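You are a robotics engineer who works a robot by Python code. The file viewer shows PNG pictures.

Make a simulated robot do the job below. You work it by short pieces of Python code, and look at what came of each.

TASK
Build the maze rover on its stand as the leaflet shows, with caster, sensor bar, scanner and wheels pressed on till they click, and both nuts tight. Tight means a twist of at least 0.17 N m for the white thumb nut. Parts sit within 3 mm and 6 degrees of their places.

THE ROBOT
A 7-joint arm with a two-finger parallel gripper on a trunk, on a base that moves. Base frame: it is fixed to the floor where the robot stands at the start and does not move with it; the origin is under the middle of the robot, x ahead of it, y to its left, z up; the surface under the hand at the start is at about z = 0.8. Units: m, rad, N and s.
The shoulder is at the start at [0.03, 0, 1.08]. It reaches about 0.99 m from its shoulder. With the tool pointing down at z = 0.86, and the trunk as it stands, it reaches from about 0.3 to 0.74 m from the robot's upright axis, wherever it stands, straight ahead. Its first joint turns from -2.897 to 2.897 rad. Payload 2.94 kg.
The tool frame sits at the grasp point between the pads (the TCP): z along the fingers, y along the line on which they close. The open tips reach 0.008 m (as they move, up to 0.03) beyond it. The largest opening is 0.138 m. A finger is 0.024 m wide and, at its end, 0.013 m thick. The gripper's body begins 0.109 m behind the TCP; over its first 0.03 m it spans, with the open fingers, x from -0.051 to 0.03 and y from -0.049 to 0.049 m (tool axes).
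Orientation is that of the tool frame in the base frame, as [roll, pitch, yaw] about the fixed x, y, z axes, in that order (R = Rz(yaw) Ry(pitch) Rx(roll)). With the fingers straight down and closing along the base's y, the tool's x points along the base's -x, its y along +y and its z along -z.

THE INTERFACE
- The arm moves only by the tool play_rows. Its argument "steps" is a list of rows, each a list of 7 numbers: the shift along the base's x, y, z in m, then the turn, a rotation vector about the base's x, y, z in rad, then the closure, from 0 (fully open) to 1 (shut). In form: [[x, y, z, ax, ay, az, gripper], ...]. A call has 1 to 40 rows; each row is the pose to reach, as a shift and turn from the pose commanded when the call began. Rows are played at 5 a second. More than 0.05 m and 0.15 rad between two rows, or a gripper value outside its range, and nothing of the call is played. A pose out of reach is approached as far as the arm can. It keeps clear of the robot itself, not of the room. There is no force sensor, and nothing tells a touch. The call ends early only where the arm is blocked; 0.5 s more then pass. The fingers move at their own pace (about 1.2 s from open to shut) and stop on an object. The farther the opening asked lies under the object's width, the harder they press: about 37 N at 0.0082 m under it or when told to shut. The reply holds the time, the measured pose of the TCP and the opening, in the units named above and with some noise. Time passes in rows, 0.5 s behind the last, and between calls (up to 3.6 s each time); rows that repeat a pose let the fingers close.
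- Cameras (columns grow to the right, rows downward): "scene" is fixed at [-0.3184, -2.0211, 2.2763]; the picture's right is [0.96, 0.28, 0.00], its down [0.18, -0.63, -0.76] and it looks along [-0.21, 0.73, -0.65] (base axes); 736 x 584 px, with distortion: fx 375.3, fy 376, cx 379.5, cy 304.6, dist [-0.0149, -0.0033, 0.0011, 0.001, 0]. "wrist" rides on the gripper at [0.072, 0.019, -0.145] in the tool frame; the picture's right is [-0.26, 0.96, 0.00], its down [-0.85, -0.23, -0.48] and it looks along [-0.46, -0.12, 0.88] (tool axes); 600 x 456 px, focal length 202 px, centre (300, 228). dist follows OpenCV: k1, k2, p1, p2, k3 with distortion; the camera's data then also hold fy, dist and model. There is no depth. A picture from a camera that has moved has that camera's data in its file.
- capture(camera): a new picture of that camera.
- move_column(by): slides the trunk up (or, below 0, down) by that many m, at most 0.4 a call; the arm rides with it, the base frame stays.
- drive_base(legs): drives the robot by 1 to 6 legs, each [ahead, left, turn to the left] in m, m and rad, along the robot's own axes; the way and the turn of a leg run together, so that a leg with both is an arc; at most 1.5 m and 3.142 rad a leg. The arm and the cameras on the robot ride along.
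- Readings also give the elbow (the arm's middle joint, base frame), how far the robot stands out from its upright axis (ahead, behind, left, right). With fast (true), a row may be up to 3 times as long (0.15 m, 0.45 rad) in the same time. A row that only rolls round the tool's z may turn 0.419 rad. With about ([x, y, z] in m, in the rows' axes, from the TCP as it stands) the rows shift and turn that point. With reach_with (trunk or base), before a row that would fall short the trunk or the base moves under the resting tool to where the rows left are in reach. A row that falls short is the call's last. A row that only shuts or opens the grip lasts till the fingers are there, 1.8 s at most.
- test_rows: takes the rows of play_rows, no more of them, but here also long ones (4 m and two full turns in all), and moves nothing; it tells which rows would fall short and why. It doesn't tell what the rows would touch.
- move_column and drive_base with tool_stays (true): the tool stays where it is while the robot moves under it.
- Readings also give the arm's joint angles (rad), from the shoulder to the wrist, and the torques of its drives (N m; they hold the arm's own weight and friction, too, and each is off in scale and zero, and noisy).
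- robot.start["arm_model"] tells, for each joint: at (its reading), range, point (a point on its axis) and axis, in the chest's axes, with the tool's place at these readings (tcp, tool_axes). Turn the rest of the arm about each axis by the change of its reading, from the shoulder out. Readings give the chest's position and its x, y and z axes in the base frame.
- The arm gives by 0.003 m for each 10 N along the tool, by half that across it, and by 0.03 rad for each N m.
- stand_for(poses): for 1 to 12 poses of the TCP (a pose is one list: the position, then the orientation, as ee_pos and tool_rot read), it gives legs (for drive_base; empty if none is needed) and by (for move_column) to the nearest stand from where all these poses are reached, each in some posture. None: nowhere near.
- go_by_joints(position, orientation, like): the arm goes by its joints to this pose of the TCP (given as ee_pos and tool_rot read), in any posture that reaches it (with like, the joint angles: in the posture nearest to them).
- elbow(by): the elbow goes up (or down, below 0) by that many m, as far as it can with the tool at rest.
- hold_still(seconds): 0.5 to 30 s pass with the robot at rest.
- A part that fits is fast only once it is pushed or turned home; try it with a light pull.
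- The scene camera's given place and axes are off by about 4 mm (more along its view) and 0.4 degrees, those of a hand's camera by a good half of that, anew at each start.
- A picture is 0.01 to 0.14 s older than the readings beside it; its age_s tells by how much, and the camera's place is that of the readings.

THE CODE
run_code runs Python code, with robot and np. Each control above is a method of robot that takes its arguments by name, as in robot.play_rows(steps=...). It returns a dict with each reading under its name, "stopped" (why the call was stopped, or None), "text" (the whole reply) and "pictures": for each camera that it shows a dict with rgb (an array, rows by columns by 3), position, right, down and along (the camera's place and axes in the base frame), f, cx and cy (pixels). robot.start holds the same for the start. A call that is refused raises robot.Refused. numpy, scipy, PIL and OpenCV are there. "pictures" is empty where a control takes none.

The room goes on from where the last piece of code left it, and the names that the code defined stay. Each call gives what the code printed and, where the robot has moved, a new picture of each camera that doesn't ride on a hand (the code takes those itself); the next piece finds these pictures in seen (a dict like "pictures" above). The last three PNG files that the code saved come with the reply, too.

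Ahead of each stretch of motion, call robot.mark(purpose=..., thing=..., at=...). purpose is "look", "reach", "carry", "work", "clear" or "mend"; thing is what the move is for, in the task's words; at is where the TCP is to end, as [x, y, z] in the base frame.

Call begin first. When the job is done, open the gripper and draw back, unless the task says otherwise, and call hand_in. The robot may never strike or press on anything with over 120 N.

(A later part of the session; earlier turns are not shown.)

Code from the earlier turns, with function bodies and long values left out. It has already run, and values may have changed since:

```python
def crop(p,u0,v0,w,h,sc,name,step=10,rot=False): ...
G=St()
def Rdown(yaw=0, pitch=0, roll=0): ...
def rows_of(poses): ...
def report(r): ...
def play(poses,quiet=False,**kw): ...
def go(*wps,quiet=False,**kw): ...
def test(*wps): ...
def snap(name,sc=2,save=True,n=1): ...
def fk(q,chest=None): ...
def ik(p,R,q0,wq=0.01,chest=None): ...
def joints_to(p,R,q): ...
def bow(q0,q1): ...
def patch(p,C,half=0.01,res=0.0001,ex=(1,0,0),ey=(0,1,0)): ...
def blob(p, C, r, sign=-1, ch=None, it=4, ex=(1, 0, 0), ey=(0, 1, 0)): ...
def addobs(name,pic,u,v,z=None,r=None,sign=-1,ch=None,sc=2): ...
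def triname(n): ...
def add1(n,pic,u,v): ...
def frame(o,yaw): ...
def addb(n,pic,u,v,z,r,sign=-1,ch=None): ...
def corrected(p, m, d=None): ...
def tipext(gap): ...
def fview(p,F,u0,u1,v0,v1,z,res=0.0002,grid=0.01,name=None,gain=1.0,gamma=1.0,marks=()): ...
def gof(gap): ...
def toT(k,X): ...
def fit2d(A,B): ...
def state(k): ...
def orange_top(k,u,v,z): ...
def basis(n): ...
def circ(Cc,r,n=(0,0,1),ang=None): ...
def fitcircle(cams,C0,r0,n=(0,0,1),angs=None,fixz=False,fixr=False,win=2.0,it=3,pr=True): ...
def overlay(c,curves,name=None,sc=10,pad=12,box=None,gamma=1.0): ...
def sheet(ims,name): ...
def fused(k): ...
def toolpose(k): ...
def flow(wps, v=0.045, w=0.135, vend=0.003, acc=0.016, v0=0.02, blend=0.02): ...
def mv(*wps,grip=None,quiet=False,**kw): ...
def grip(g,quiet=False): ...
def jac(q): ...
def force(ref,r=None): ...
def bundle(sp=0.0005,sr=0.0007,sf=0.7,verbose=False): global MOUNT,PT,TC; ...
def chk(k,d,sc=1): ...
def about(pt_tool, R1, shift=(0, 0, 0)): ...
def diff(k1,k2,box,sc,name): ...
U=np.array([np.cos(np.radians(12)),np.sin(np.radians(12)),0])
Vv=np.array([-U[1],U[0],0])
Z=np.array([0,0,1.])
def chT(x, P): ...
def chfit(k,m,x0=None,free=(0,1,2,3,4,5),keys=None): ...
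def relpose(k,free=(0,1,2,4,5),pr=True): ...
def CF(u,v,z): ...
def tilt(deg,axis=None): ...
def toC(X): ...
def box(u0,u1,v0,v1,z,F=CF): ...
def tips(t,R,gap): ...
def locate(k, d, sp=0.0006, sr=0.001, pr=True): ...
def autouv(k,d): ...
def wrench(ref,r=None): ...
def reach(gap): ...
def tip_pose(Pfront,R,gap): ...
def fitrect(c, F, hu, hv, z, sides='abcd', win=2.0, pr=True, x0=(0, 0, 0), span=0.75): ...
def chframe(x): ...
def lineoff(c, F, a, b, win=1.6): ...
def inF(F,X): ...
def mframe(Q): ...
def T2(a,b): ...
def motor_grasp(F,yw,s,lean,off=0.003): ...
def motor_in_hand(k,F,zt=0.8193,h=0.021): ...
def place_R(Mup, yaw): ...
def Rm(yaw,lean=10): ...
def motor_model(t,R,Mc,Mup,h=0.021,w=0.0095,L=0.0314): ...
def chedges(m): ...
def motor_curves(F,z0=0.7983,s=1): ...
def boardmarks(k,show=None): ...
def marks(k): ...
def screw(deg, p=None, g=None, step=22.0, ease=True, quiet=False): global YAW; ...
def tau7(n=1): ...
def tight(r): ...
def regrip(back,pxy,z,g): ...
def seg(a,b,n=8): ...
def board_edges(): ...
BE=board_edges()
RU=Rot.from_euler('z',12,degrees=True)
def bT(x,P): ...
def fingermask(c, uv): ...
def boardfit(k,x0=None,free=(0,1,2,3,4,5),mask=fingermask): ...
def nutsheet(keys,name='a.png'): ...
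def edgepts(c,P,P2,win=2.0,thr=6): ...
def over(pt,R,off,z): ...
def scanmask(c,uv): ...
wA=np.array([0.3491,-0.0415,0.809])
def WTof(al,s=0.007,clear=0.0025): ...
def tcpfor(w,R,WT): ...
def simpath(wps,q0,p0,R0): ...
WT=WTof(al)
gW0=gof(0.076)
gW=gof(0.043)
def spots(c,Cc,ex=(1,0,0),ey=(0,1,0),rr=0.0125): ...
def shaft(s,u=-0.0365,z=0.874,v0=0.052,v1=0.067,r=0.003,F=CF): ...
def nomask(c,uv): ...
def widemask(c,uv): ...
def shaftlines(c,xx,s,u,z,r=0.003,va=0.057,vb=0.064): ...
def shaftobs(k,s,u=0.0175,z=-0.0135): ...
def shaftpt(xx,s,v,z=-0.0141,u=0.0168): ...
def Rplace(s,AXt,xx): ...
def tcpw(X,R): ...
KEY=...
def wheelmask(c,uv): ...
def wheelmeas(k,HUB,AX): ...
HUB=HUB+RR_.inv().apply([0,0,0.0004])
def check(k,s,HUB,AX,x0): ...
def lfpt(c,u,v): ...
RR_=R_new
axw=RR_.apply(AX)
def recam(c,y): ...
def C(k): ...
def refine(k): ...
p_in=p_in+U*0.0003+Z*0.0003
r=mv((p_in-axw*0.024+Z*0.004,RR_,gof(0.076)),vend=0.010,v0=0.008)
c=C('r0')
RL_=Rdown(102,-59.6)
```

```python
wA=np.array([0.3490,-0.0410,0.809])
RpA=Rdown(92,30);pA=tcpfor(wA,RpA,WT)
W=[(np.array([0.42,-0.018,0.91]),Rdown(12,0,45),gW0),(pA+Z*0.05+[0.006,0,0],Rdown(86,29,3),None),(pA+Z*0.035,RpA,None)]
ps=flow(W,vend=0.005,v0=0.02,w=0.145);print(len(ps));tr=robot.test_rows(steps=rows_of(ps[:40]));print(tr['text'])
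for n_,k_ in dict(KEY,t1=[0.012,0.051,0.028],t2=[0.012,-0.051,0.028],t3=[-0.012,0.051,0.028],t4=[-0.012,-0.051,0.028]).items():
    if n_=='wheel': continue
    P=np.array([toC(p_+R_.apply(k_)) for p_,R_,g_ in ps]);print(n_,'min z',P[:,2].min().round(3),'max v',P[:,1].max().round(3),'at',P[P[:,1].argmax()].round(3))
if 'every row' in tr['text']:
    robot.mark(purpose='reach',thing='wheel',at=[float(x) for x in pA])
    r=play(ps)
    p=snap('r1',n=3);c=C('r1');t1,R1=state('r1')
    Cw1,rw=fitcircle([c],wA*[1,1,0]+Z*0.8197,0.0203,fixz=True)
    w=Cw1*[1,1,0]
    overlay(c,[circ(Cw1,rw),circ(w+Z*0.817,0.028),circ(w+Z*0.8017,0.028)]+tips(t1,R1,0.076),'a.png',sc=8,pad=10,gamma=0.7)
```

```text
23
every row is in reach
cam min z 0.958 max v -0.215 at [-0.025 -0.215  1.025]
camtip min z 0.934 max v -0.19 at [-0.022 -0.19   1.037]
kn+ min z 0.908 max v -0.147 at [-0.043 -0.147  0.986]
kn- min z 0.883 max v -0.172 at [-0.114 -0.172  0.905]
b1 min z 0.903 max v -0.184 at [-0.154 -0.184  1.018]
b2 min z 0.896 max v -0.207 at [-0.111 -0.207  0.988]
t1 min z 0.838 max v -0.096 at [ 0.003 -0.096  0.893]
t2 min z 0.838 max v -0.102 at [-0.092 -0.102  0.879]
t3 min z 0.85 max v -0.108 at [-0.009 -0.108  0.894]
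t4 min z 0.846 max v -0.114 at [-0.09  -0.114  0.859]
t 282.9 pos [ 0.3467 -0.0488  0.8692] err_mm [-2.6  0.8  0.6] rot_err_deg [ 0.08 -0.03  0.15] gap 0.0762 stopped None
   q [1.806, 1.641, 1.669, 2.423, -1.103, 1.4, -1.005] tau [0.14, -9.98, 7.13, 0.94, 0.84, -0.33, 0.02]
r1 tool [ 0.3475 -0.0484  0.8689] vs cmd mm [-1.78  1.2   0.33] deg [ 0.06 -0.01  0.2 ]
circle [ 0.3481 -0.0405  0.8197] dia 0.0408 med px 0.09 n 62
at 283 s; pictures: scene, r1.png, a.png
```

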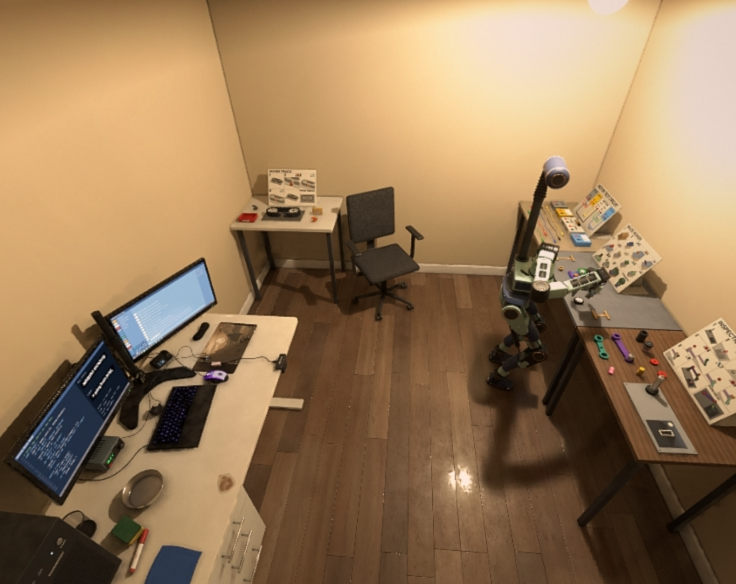

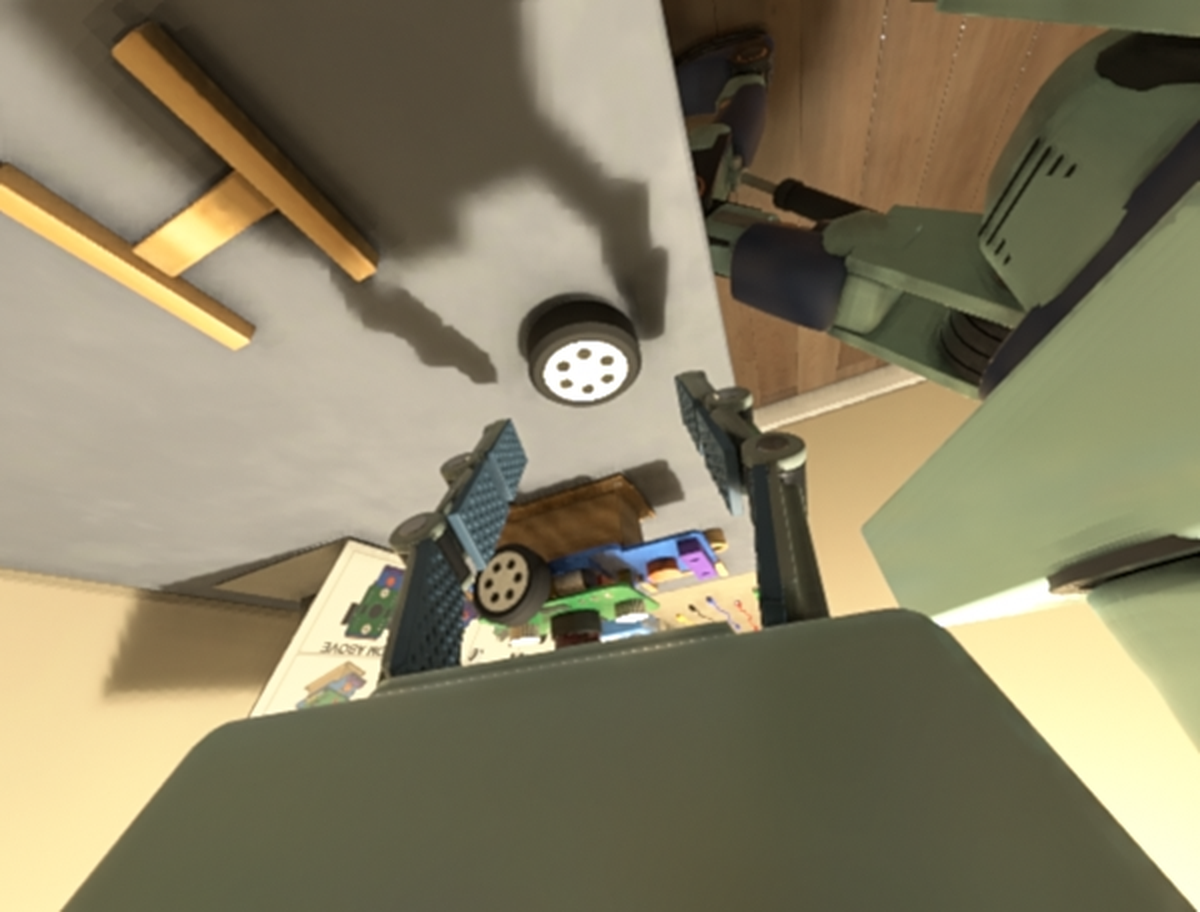

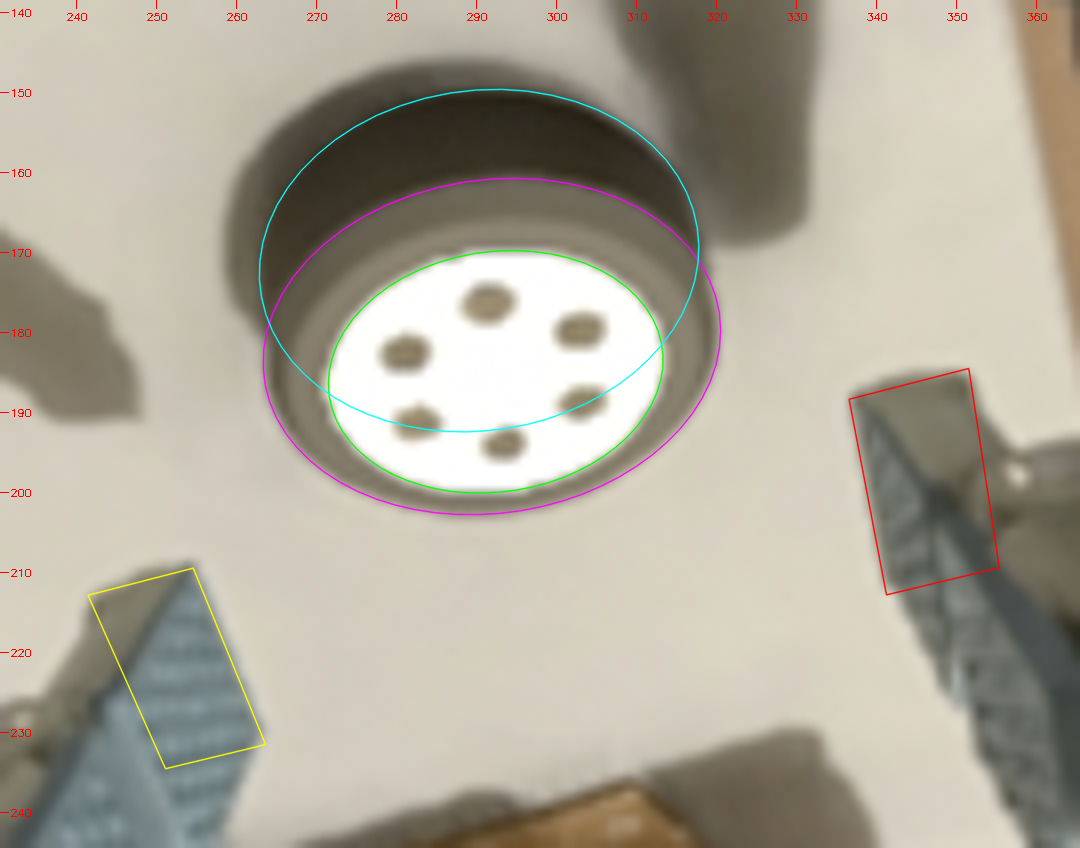

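```python
wA=np.array([0.3484,-0.0407,0.809]);pA=tcpfor(wA,RpA,WT)
r=mv((pA+[0.0006,-0.0006,0.0002],RpA,gof(0.070)),vend=0.002,v0=0.012,acc=0.008)
p=snap('r2',n=3,save=False);c=C('r2');t2,R2=state('r2')
Cw2,rw=fitcircle([c],wA*[1,1,0]+Z*0.8197,0.0203,fixz=True);e=toT('r2',Cw2);print(np.round(e*1000,2),'first wheel',np.round(HUB*1000,2))
print('lowest corner',min(x[:,2].min() for x in tips(t2,R2,0.055))-0.003)
if abs(e[1])<0.002 and abs(e[0])<0.003:
    r=grip(gW)
    p=snap('r3',n=4,save=False);c=C('r3');t3,R3=state('r3')
    Cw3,rw=fitcircle([c],Cw2,0.0203,fixz=True);print(np.round(toT('r3',Cw3)*1000,2))
    w=Cw3*[1,1,0]
    overlay(c,[circ(Cw3,rw),circ(w+Z*0.817,0.028),circ(w+Z*0.8017,0.028)],'a.png',sc=10,pad=18,gamma=0.6)
    HUB2=toT('r3',Cw3);AX2=R3.inv().apply([0,0,-1]);print(HUB2,AX2)
    RL_=Rplace(1,AX2,np.array([0,0,0,0,0,np.radians(-0.15)]))
    def tcpw2(X,R): return np.array(X)-R.apply(HUB2)
    xl=np.array([-0.0004,0.0005,0.0,0,0,np.radians(-0.15)])
    W=[(G.p+Z*0.025,G.R,None,0.02),(np.array([0.345,-0.01,0.935]),Rdown(96,20),None),(np.array([0.365,0.11,0.99]),Rdown(102,-5),None),(tcpw2(CF(-0.045,0.118,0.95),Rdown(102,-42)),Rdown(102,-42),None),(tcpw2(shaftpt(xl,1,0.112),RL_),RL_,None)]
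    ps=flow(W,vend=0.003,v0=0.008,w=0.14);print(len(ps));tr=robot.test_rows(steps=rows_of(ps[:40]));print(tr['text'])
    print(robot.test_rows(steps=rows_of(ps+[(tcpw2(shaftpt(xl,1,0.066),RL_),RL_,G.g)]))['text'])
```

```text
t 284.0 pos [ 0.3476 -0.0486  0.834 ] err_mm [-1.7  1.3  0.2] rot_err_deg [0.14 0.03 0.24] gap 0.0708 stopped None
   q [1.815, 1.67, 1.557, 2.423, -1.199, 1.358, -1.037] tau [0.57, -10.44, 7.46, 1.48, 0.82, -0.33, -0.01]
r2 tool [ 0.3472 -0.0489  0.8337] vs cmd mm [-2.07  1.08 -0.14] deg [0.1  0.06 0.28]
circle [ 0.3479 -0.0398  0.8197] dia 0.0408 med px 0.1 n 62
[-0.77 -1.   16.58] first wheel [ 0.22  0.02 14.85]
lowest corner 0.8005545773543055
t 284.7 pos [ 0.3478 -0.0489  0.8343] err_mm [-1.5  1.   0.5] rot_err_deg [0.02 0.08 0.27] gap 0.0551 stopped None
   q [1.815, 1.67, 1.559, 2.423, -1.199, 1.36, -1.037] tau [0.55, -9.43, 6.92, 1.6, 0.75, -0.32, -0.01]
r3 tool [ 0.3475 -0.0492  0.8339] vs cmd mm [-1.83  0.77  0.15] deg [0.03 0.06 0.29]
circle [ 0.3473 -0.0398  0.8197] dia 0.0409 med px 0.09 n 62
[-0.96 -0.27 17.01]
[-0.00095963 -0.00026901  0.01701047] [ 0.50054022 -0.00108612  0.8657126 ]
16
every row is in reach
every row is in reach
at 285 s; pictures: scene, a.png
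```

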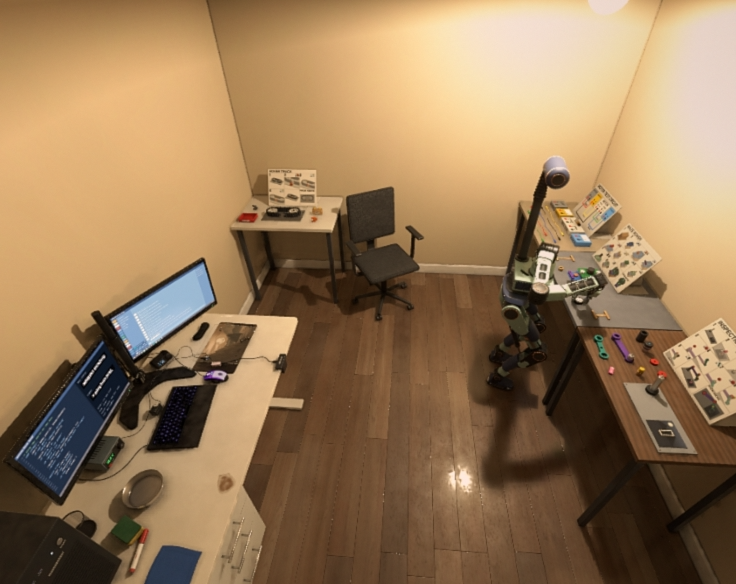

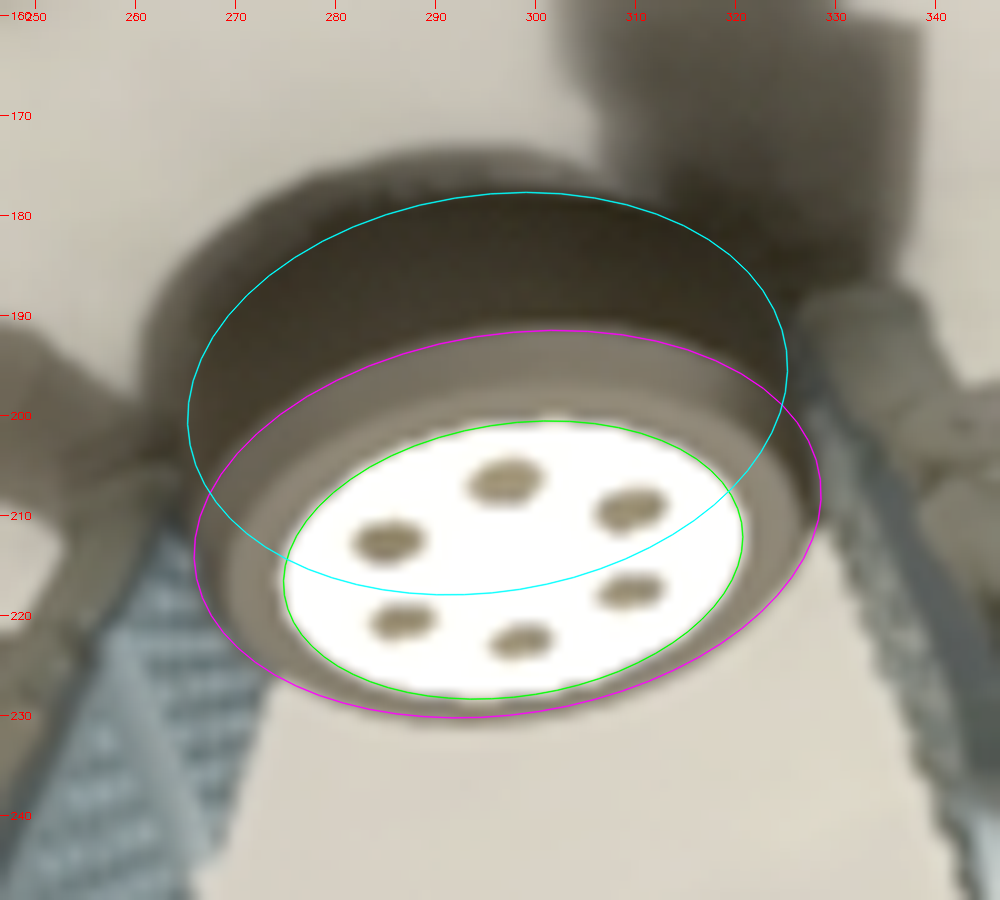

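```python
HUB2=np.array([-0.0001,0.0,0.0153])
W=[(G.p+Z*0.025,G.R,None,0.02),(np.array([0.345,-0.015,0.945]),Rdown(96,20),None),(np.array([0.365,0.11,1.0]),Rdown(102,-5),None),(tcpw2(CF(-0.045,0.122,0.955),Rdown(102,-42)),Rdown(102,-42),None),(tcpw2(shaftpt(xl,1,0.112),RL_),RL_,None)]
ps=flow(W,vend=0.003,v0=0.008,w=0.125,v=0.04);print(len(ps));tr=robot.test_rows(steps=rows_of(ps[:40]));print(tr['text'])
for p_,R_,g_ in ps:
    rim=np.vstack([circ(p_+R_.apply(HUB2+AX2*d_),0.028,R_.apply(AX2)) for d_ in(0,0.022)]);P=np.array([toC(x) for x in rim])
    dd=np.linalg.norm(np.maximum(0,np.abs(P-[-0.075,0,0.86])-[0.095,0.08,0.06]),axis=1).min()
    if dd<0.02: print('near',np.round(p_,3),round(dd,3))
if 'every row' in tr['text']:
    robot.mark(purpose='carry',thing='wheel',at=[float(x) for x in tcpw2(shaftpt(xl,1,0.079),RL_)])
    r=play(ps);print(r['elbow'])
    p=snap('s0',n=4);c=C('s0');t0_,R0_=state('s0')
    hub,ax=wheelmeas('s0',HUB2,AX2)
    xa,xf,d=check('s0',1,HUB2,AX2,xl)
    overlay(c,[circ(hub,0.02,ax),circ(hub+ax*0.0027,0.028,ax),circ(hub+ax*0.018,0.028,ax),circ(shaftpt(xa,1,0.067),0.003,Vv),circ(shaftpt(xa,1,0.0505),0.003,Vv)]+[bT(xa,P) for P in BE.values()],'a.png',sc=7,pad=12,gamma=0.8)
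```

```text
17
every row is in reach
near [0.354 0.044 0.971] 0.005
near [0.36  0.078 0.986] 0.018
near [0.376 0.178 0.987] 0.017
near [0.381 0.211 0.981] 0.012
near [0.386 0.244 0.975] 0.007
near [0.395 0.286 0.944] 0.019
near [0.398 0.284 0.912] 0.012
near [0.4   0.283 0.89 ] 0.011
near [0.401 0.283 0.882] 0.011
t 288.6 pos [0.3998 0.2822 0.8803] err_mm [-1.5 -0.6 -1.3] rot_err_deg [ 0.01 -0.19  0.1 ] gap 0.0551 stopped None
   q [-0.777, 1.052, 0.527, 1.456, -0.866, 1.84, -0.178] tau [0.68, -18.84, 3.13, -3.52, -0.26, 1.6, -0.05]
[0.3198, 0.2401, 1.2377]
s0 tool [0.4005 0.2827 0.8802] vs cmd mm [-0.83 -0.13 -1.43] deg [-0.05 -0.18  0.05]
spots rel [0.12 0.   0.6 ] ring 12.17 ell 0.09 hub rel [ 0.07 -0.   -0.22] dia 40.11
s0 board [-0.76 -0.47  0.36] [-1.23 -0.42 -0.31] 0.17 199 tip - wheel face (u,v,z) [  0.56 -22.85   1.55] [  0.63 -24.37   0.44]
at 289 s; pictures: scene, s0.png, a.png
```

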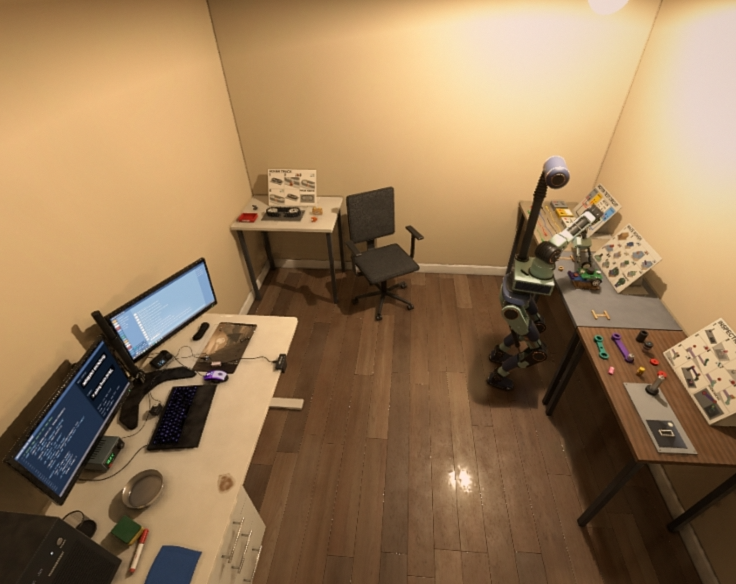

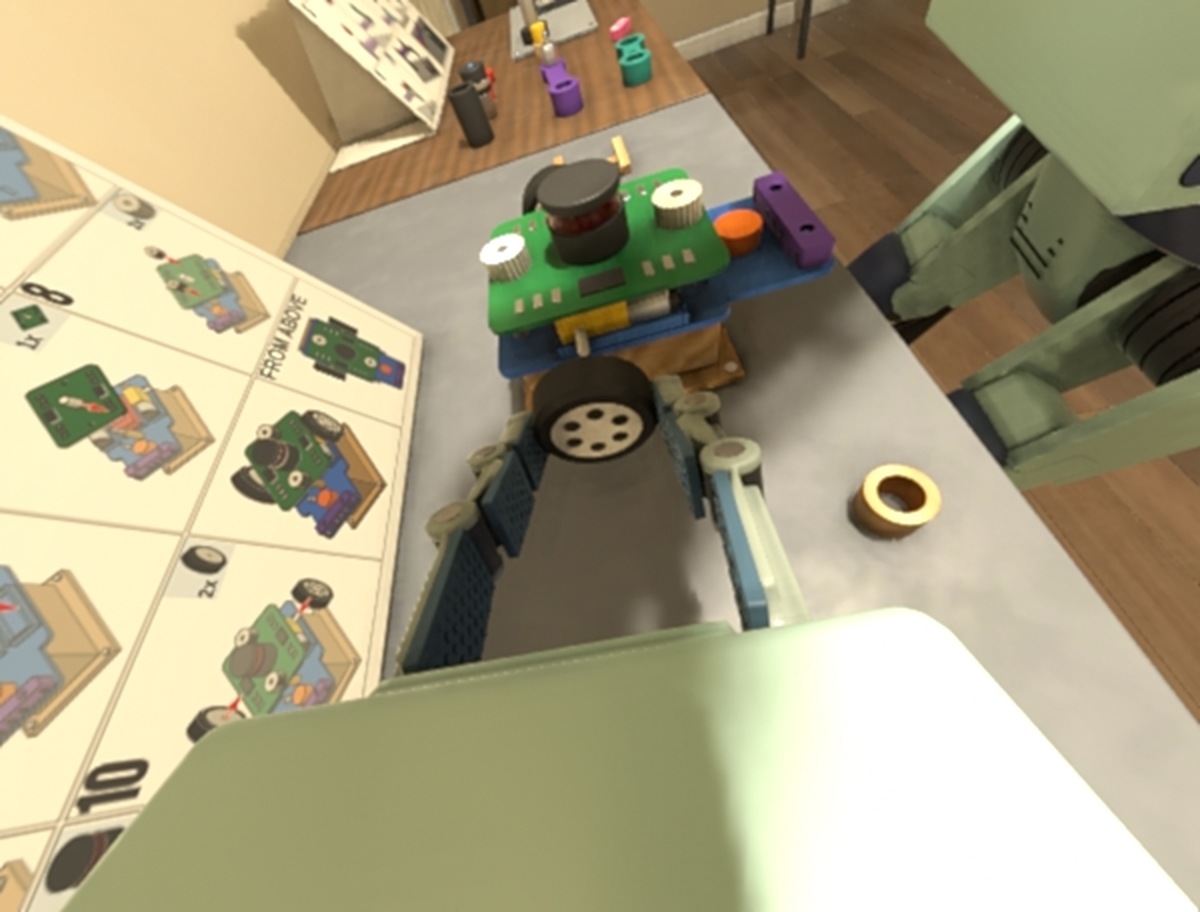

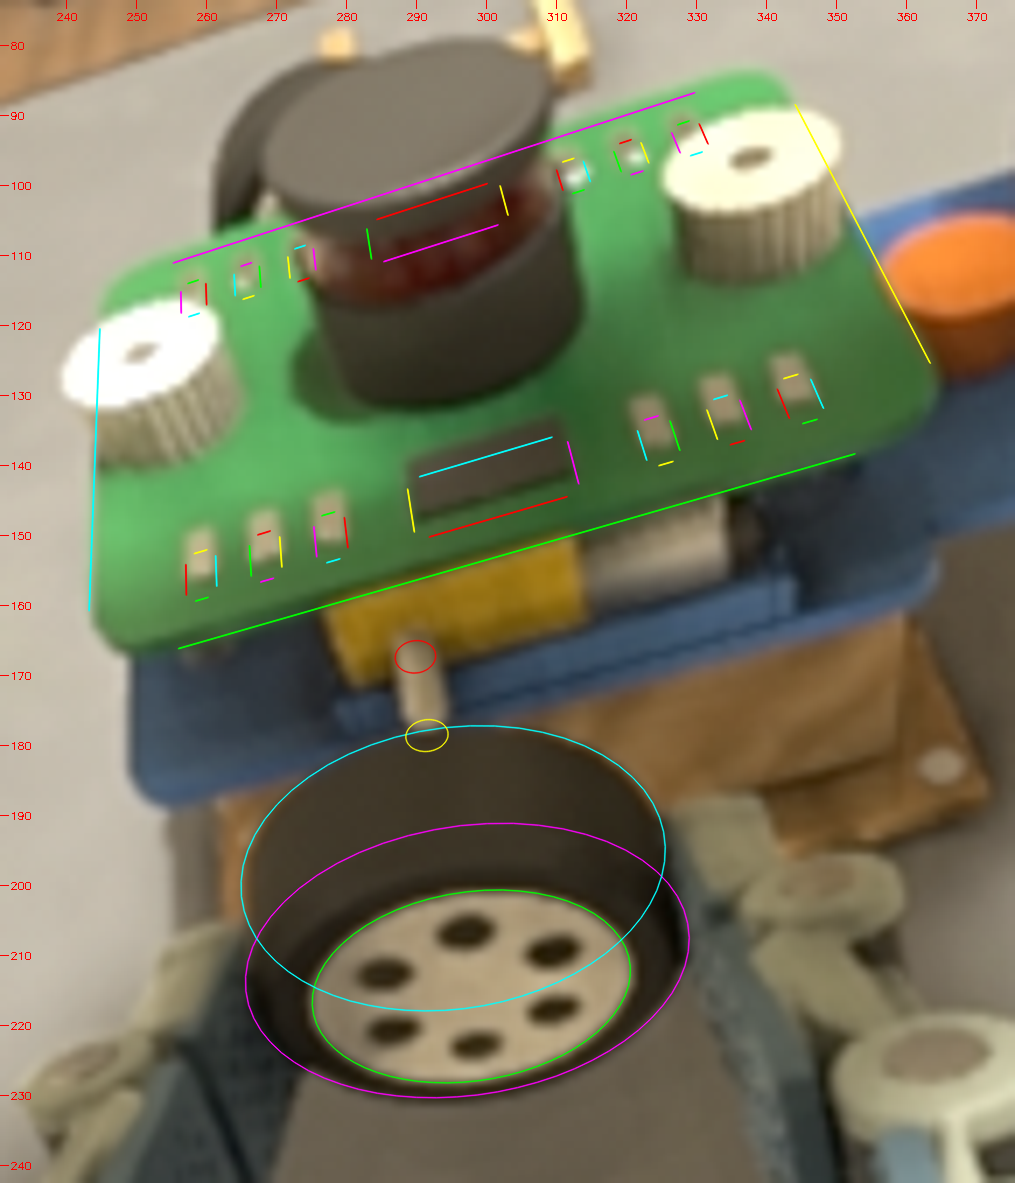

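```python
def bestfit(k,x0):
    out=[]
    for dv in(-0.004,-0.002,0,0.002,0.004):
        xx,e,n=boardfit(k,x0=x0+[0,dv,0,0,0,0],free=(0,1,2,5),mask=wheelmask);out.append((n,e,xx))
    out.sort(key=lambda o:-o[0]);print([(o[0],round(o[1],2),np.round(o[2][:3]*1000,1).tolist()) for o in out]);return out[0][2]
xl=bestfit('s0',xl)
xa,xf,d=check('s0',1,HUB2,AX2,xl)
overlay(c,[circ(shaftpt(xa,1,0.067),0.003,Vv),circ(shaftpt(xa,1,0.0505),0.003,Vv)]+[bT(xa,P) for P in BE.values()],'a.png',sc=8,pad=12,gamma=0.8)
```

```text
[(265, np.float64(0.34), [-0.7, -4.0, -0.0]), (265, np.float64(0.31), [-0.7, -4.0, -0.0]), (150, np.float64(0.18), [-0.6, 0.7, 0.2]), (146, np.float64(0.19), [-0.6, 0.6, 0.1]), (115, np.float64(0.21), [-0.5, 6.3, 0.1])]
s0 board [-0.76 -3.89 -0.06] [ 0.11 -0.48 -0.24] 0.22 262 tip - wheel face (u,v,z) [  0.54 -27.53   1.37] [  0.56 -27.42   1.59]
at 289 s; pictures: a.png
```

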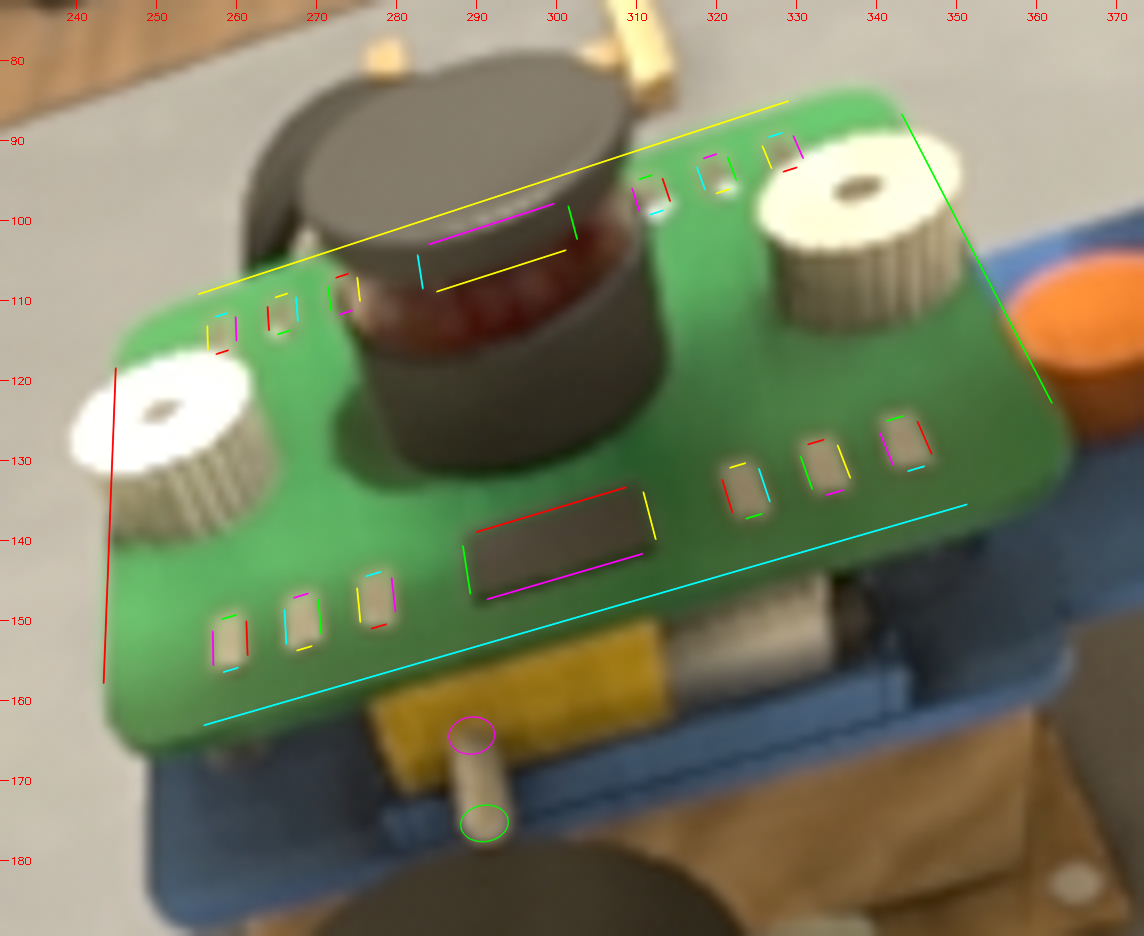

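```python
HUB2=HUB2+RL_.inv().apply(Z*0.00055+Vv*0.0002+U*0.00007)
xa,xf,d=check('s0',1,HUB2,AX2,xa)
axl=RL_.apply(AX2);dd=RU.apply(d-[0,0,0.0002]);lat=dd-axl*(dd@axl)
p_near=G.p+lat*0.8+axl*(dd@axl-0.0028)
r=mv((p_near,RL_,None,0.006),vend=0.0015,v0=0.004,acc=0.006)
p=snap('s1',n=4,save=False);c=C('s1');state('s1')
xa,xf,d=check('s1',1,HUB2,AX2,xa)
crop(c,220,80,180,160,6,'a.png')
```

```text
s0 board [-0.76 -3.88 -0.06] [ 0.11 -0.47 -0.24] 0.22 262 tip - wheel face (u,v,z) [  0.48 -27.73   0.82] [  0.49 -27.62   1.04]
t 290.1 pos [0.4057 0.2603 0.8807] err_mm [-1.2  1.7 -1.5] rot_err_deg [ 0.16 -0.04 -0.04] gap 0.0551 stopped None
   q [-0.777, 0.991, 0.459, 1.543, -0.836, 1.766, -0.197] tau [0.59, -17.5, 2.39, -3.67, -0.28, 1.74, -0.08]
s1 tool [0.4052 0.2596 0.8809] vs cmd mm [-1.63  0.98 -1.34] deg [ 0.1  -0.02  0.02]
s1 board [-1.09 -2.8   0.44] [ 0.02  0.12 -0.31] 0.35 249 tip - wheel face (u,v,z) [ 0.27 -2.94  0.74] [ 0.3  -2.97  0.69]
at 290 s; pictures: scene, a.png
```

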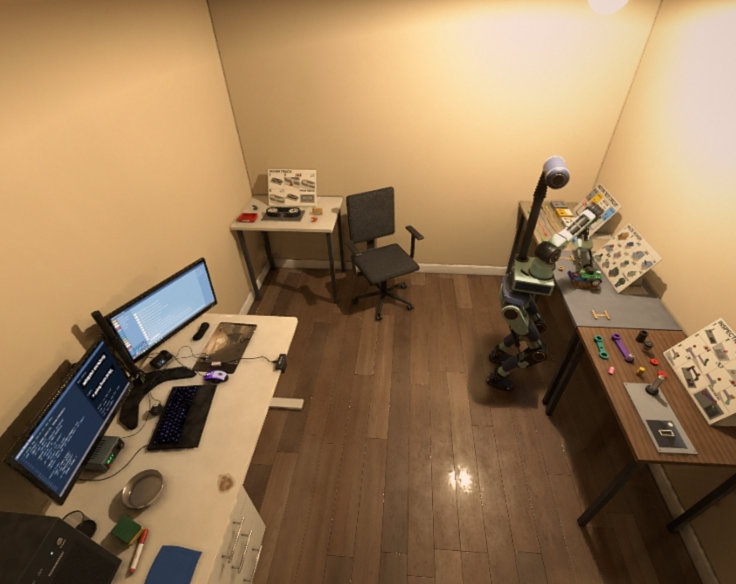

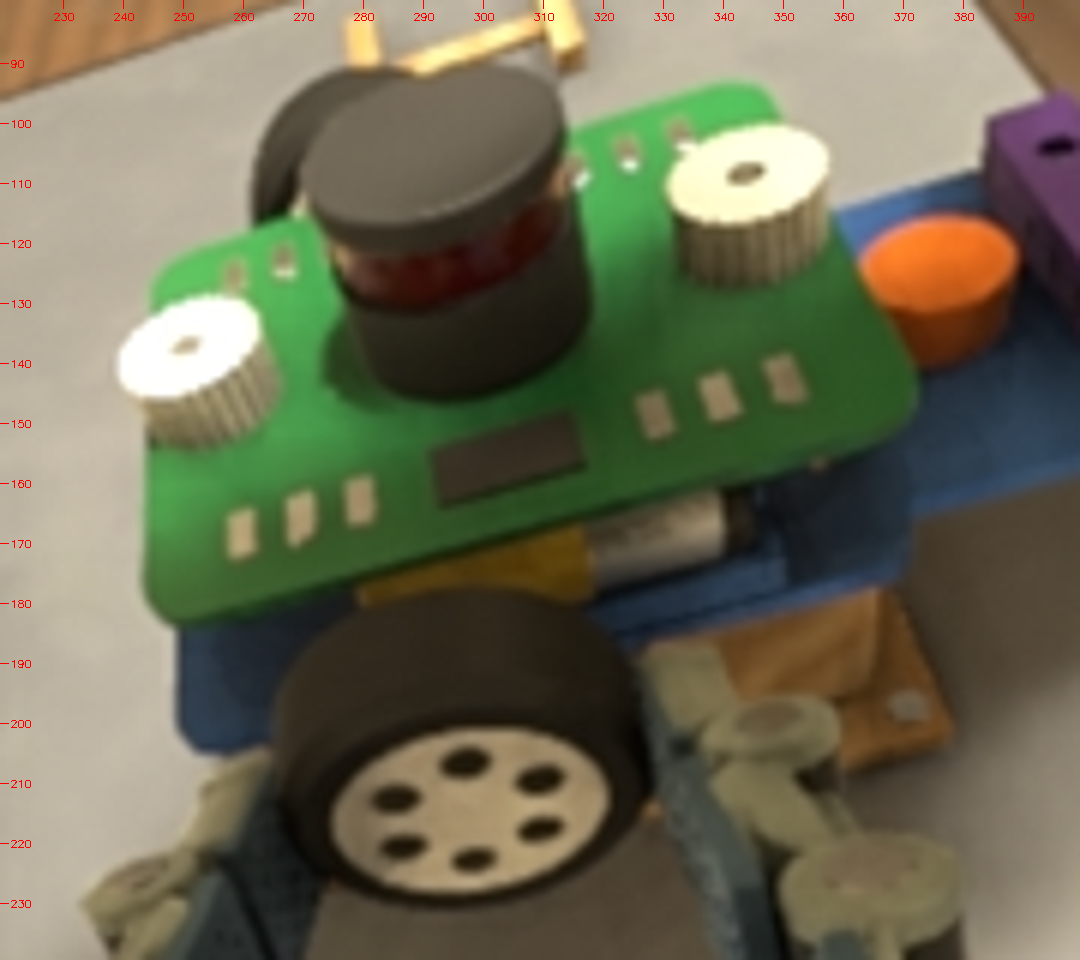

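```python
REF=G.last;p_l=G.p+Z*0.0003+U*0.00015
def lcheck(k):
    global xa
    p=snap(k,n=3,save=False);t,R=toolpose(k);xa,xf,d=check(k,1,HUB2,AX2,xa)
    print('    hub',np.round(toC(t+R.apply(HUB2))*1000,2),'lag',round((t-G.p)@axl*1000,2),'F',np.round(RU.inv().apply(force(REF)),1));return d
r=mv((p_l+axl*0.0085,RL_,None,0.002),vend=0.0015,v0=0.002,quiet=True)
d=lcheck('s2')
if d[1]>0.0035 and force(REF)@axl<5:
    robot.mark(purpose='work',thing='wheel',at=[float(x) for x in p_l+axl*0.014])
    r=mv((p_l+axl*0.0225,RL_,None,0.0025),vend=0.002,v0=0.002)
    d=lcheck('s3');wheelmeas('s3',HUB2,AX2)
    crop(C('s3'),220,80,180,160,6,'a.png')
```

```text
s2 board [-1.41 -3.05  0.32] [ 0.12  0.14 -0.11] 0.24 238 tip - wheel face (u,v,z) [ 0.48  4.88 -0.96] [ 0.46  4.86 -0.85]
    hub [-38.96  81.58 875.21] lag -1.78 F [-0.1  0.  -0.2]
t 292.7 pos [0.4084 0.2469 0.884 ] err_mm [-3.3 10.3  1.5] rot_err_deg [ 0.82 -0.11  0.42] gap 0.0551 stopped None
   q [-0.75, 0.955, 0.459, 1.606, -0.84, 1.728, -0.194] tau [6.43, -13.89, -3.43, 1.15, -0.29, 3.84, 0.01]
s3 board [-0.15 -3.26  0.81] [ 0.46 -0.15 -0.1 ] 0.2 227 tip - wheel face (u,v,z) [ 0.71  9.6  -1.48] [ 0.68  9.68 -0.91]
    hub [-37.98  76.64 876.48] lag -10.76 F [ -1.6 -18.4  -2.3]
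spots rel [ 0.02 -0.    0.32] ring 12.15 ell 0.09 hub rel [-0.05  0.01 -0.49] dia 40.02
at 293 s; pictures: scene, a.png
```

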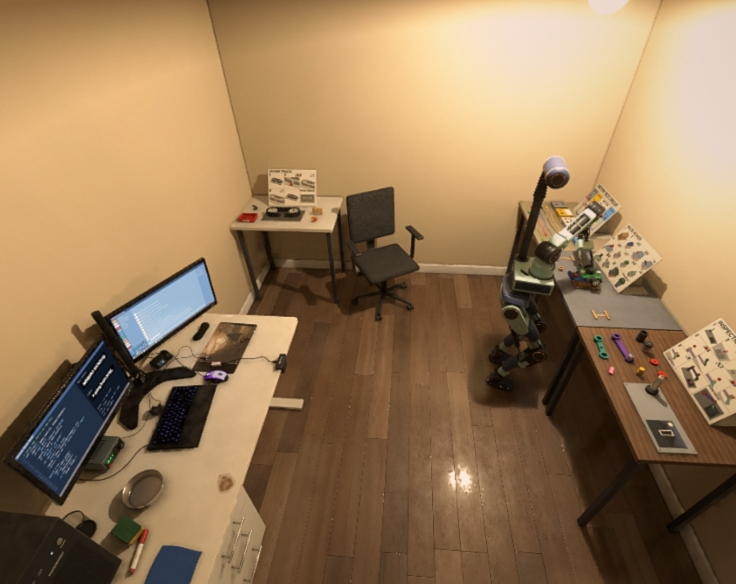

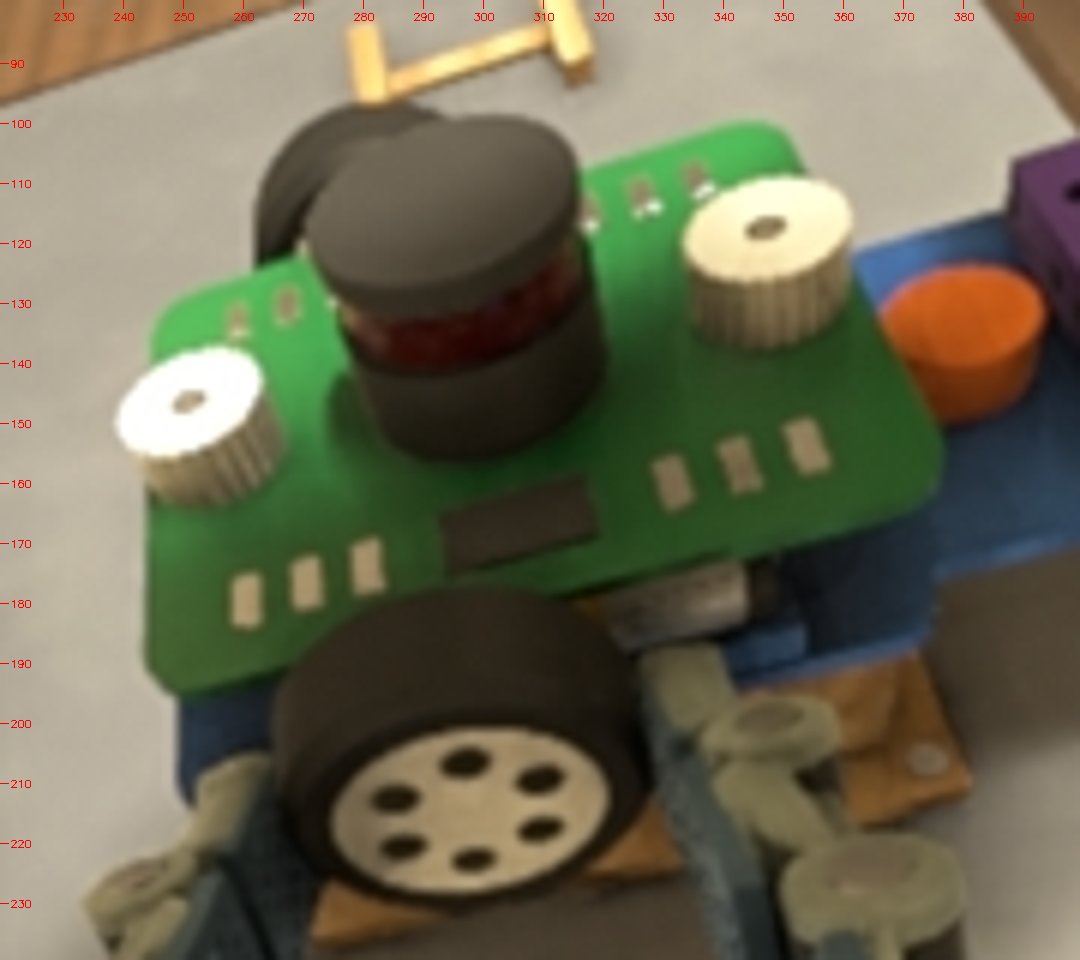

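```python
r=mv((p_l+axl*0.0100,RL_,None,0.004),vend=0.001,v0=0.004,quiet=True)
d=lcheck('s4')
diff('s3','s4',(200,80,220,180),5,'a.png')
```

```text
s4 board [ 0.03 -2.42 -0.07] [ 0.2  -0.02 -0.25] 0.19 221 tip - wheel face (u,v,z) [ 0.46  8.23 -1.08] [ 0.46  8.42 -0.8 ]
    hub [-37.35  78.64 874.85] lag -0.37 F [-0.3  2.2  0.3]
at 294 s; pictures: scene, a.png
```

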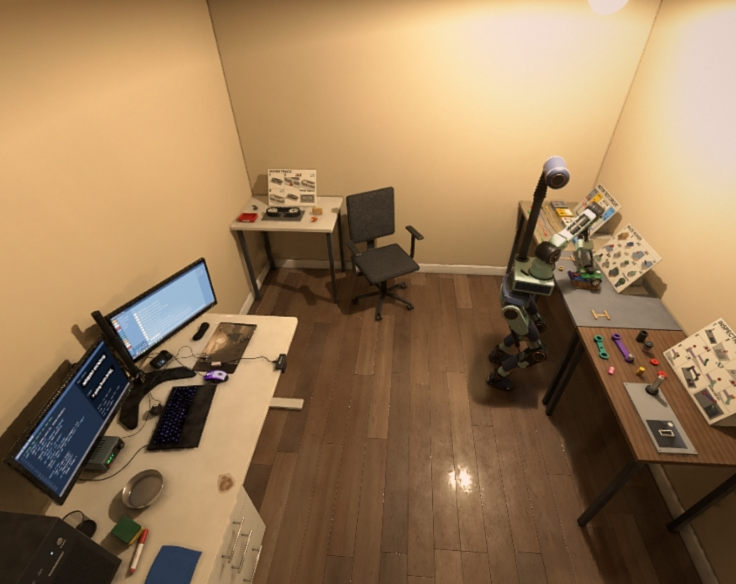

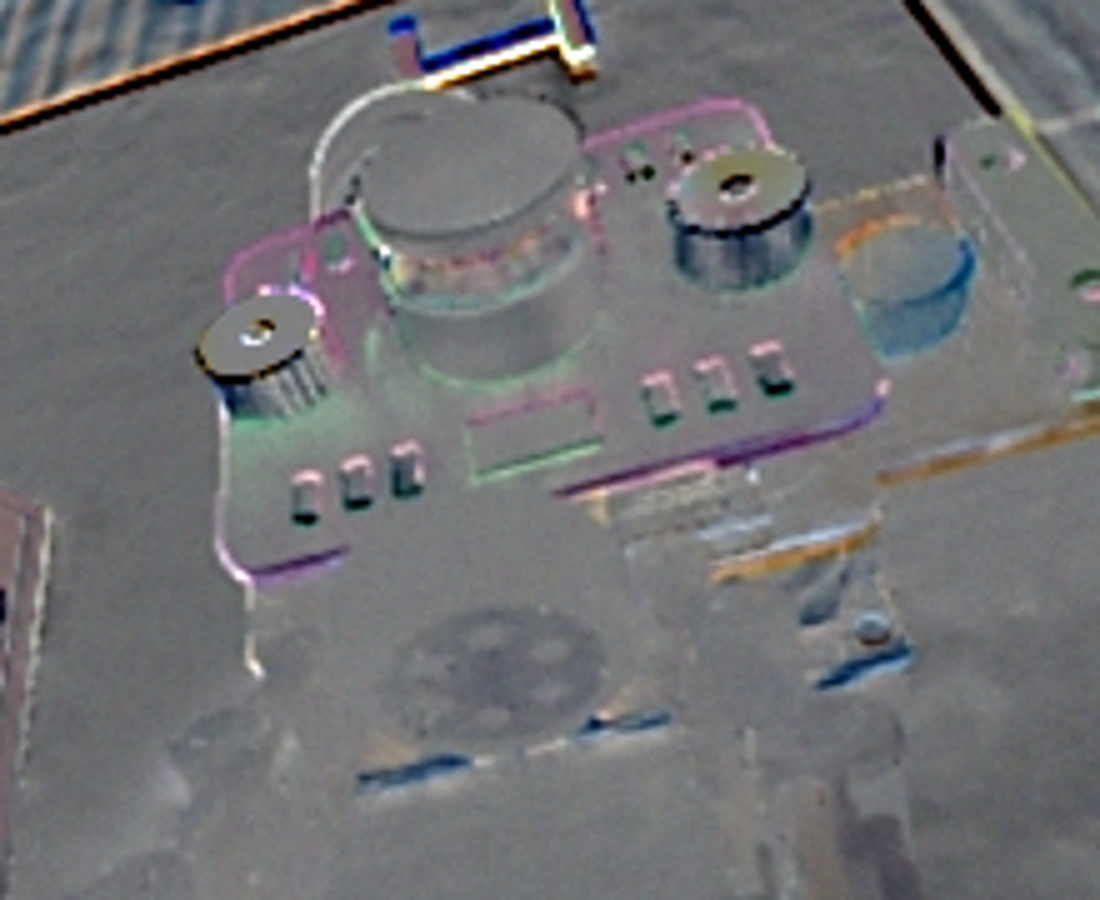

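```python
r=mv((p_l+axl*0.0086,RL_,None,0.001),vend=0.001,v0=0.001)
d=lcheck('s5')
diff('s4','s5',(200,80,220,180),5,'a.png')
```

```text
t 294.6 pos [0.4082 0.2485 0.8823] err_mm [-0.6 -1.7 -0.2] rot_err_deg [-0.11 -0.16  0.05] gap 0.0551 stopped None
   q [-0.764, 0.974, 0.452, 1.578, -0.838, 1.749, -0.197] tau [-1.36, -17.66, 3.74, -5.19, -0.03, 1.03, -0.02]
s5 board [-0.06 -2.2  -0.1 ] [ 0.26 -0.09 -0.29] 0.19 229 tip - wheel face (u,v,z) [ 0.49  8.47 -0.94] [ 0.48  8.58 -0.68]
    hub [-37.38  78.69 874.77] lag 0.97 F [-0.2  5.2 -0.2]
at 295 s; pictures: scene, a.png
```

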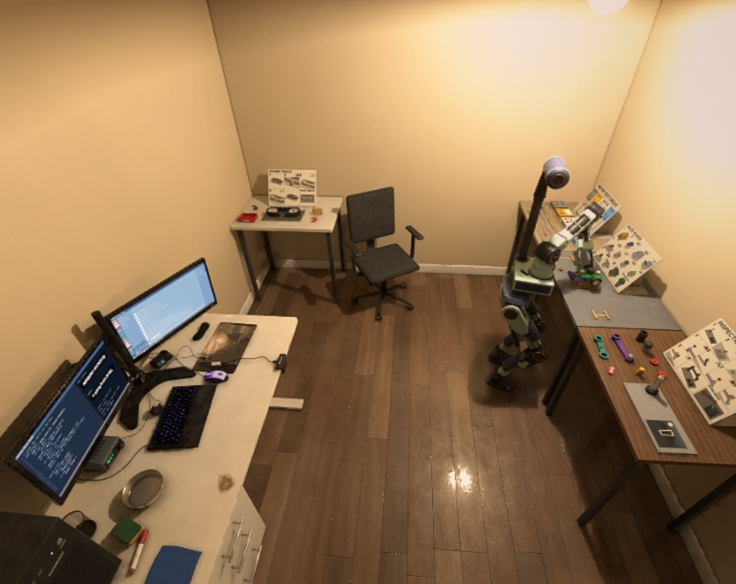

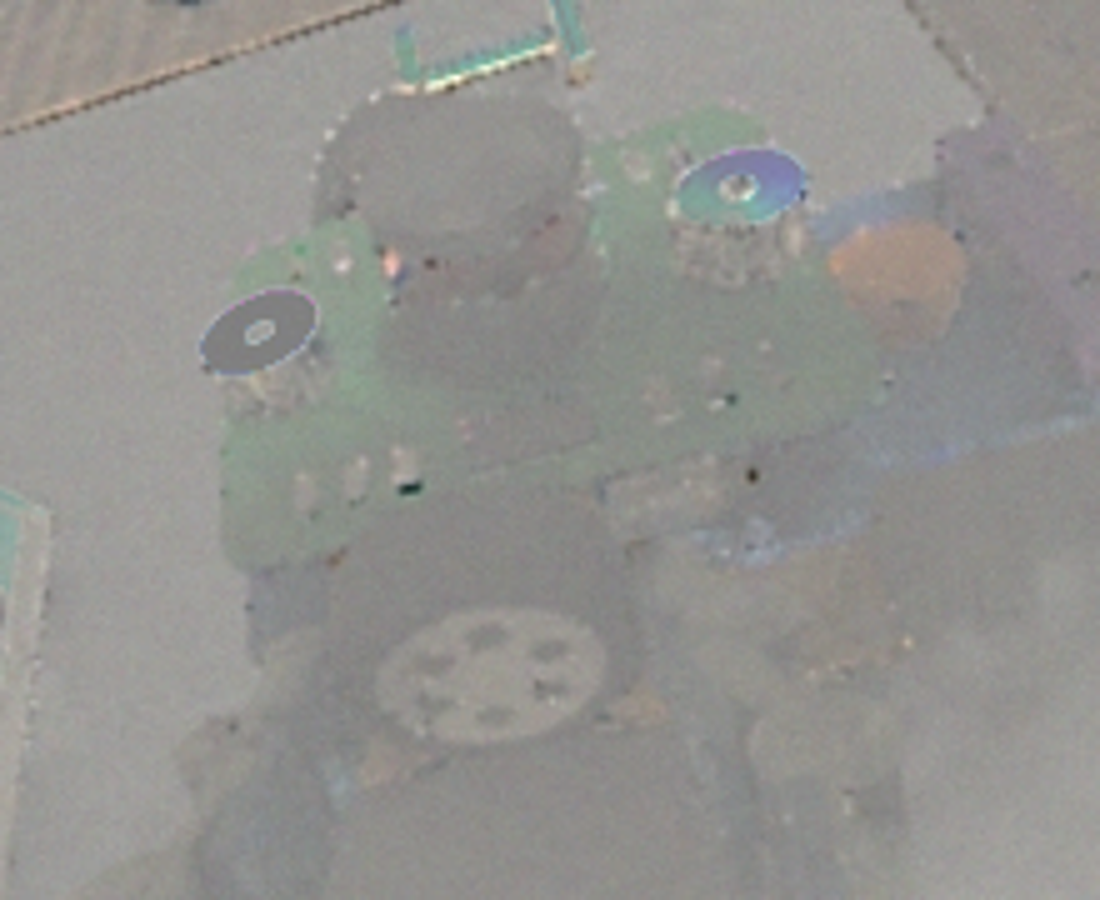

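```python
p_end=np.array([0.385,0.30,0.99])
robot.mark(purpose='clear',thing='wheel',at=[float(x) for x in p_end])
r=mv((p_l+axl*0.0118-Z*0.0005,RL_,None,0.002),vend=0.0015,v0=0.002,grip=gof(0.074),quiet=True)
r=mv((p_l-axl*0.026+Z*0.004,RL_,gof(0.08)),vend=0.012,v0=0.008,quiet=True)
p=snap('t0',n=3,save=False)
W=[(np.array([0.395,0.30,0.935]),Rdown(102,-50),gof(0.11)),(p_end,Rdown(102,-25),0.0)]
ps=flow(W,vend=0.006,v0=0.02);tr=robot.test_rows(steps=rows_of(ps));print(tr['text'])
if 'every row' in tr['text']: r=play(ps)
p=snap('t1',n=4)
crop(C('t0'),220,60,210,170,5,'a.png')
```

```text
every row is in reach
t 298.5 pos [0.3836 0.3006 0.9909] err_mm [-1.4  0.6  0.9] rot_err_deg [ 0.17 -0.15  0.34] gap 0.1362 stopped None
   q [-0.485, 0.492, 0.689, 1.744, -0.559, 1.424, -0.415] tau [0.3, -12.52, 2.41, -6.3, -0.29, 0.85, 0.02]
at 298 s; pictures: scene, t1.png, a.png
```

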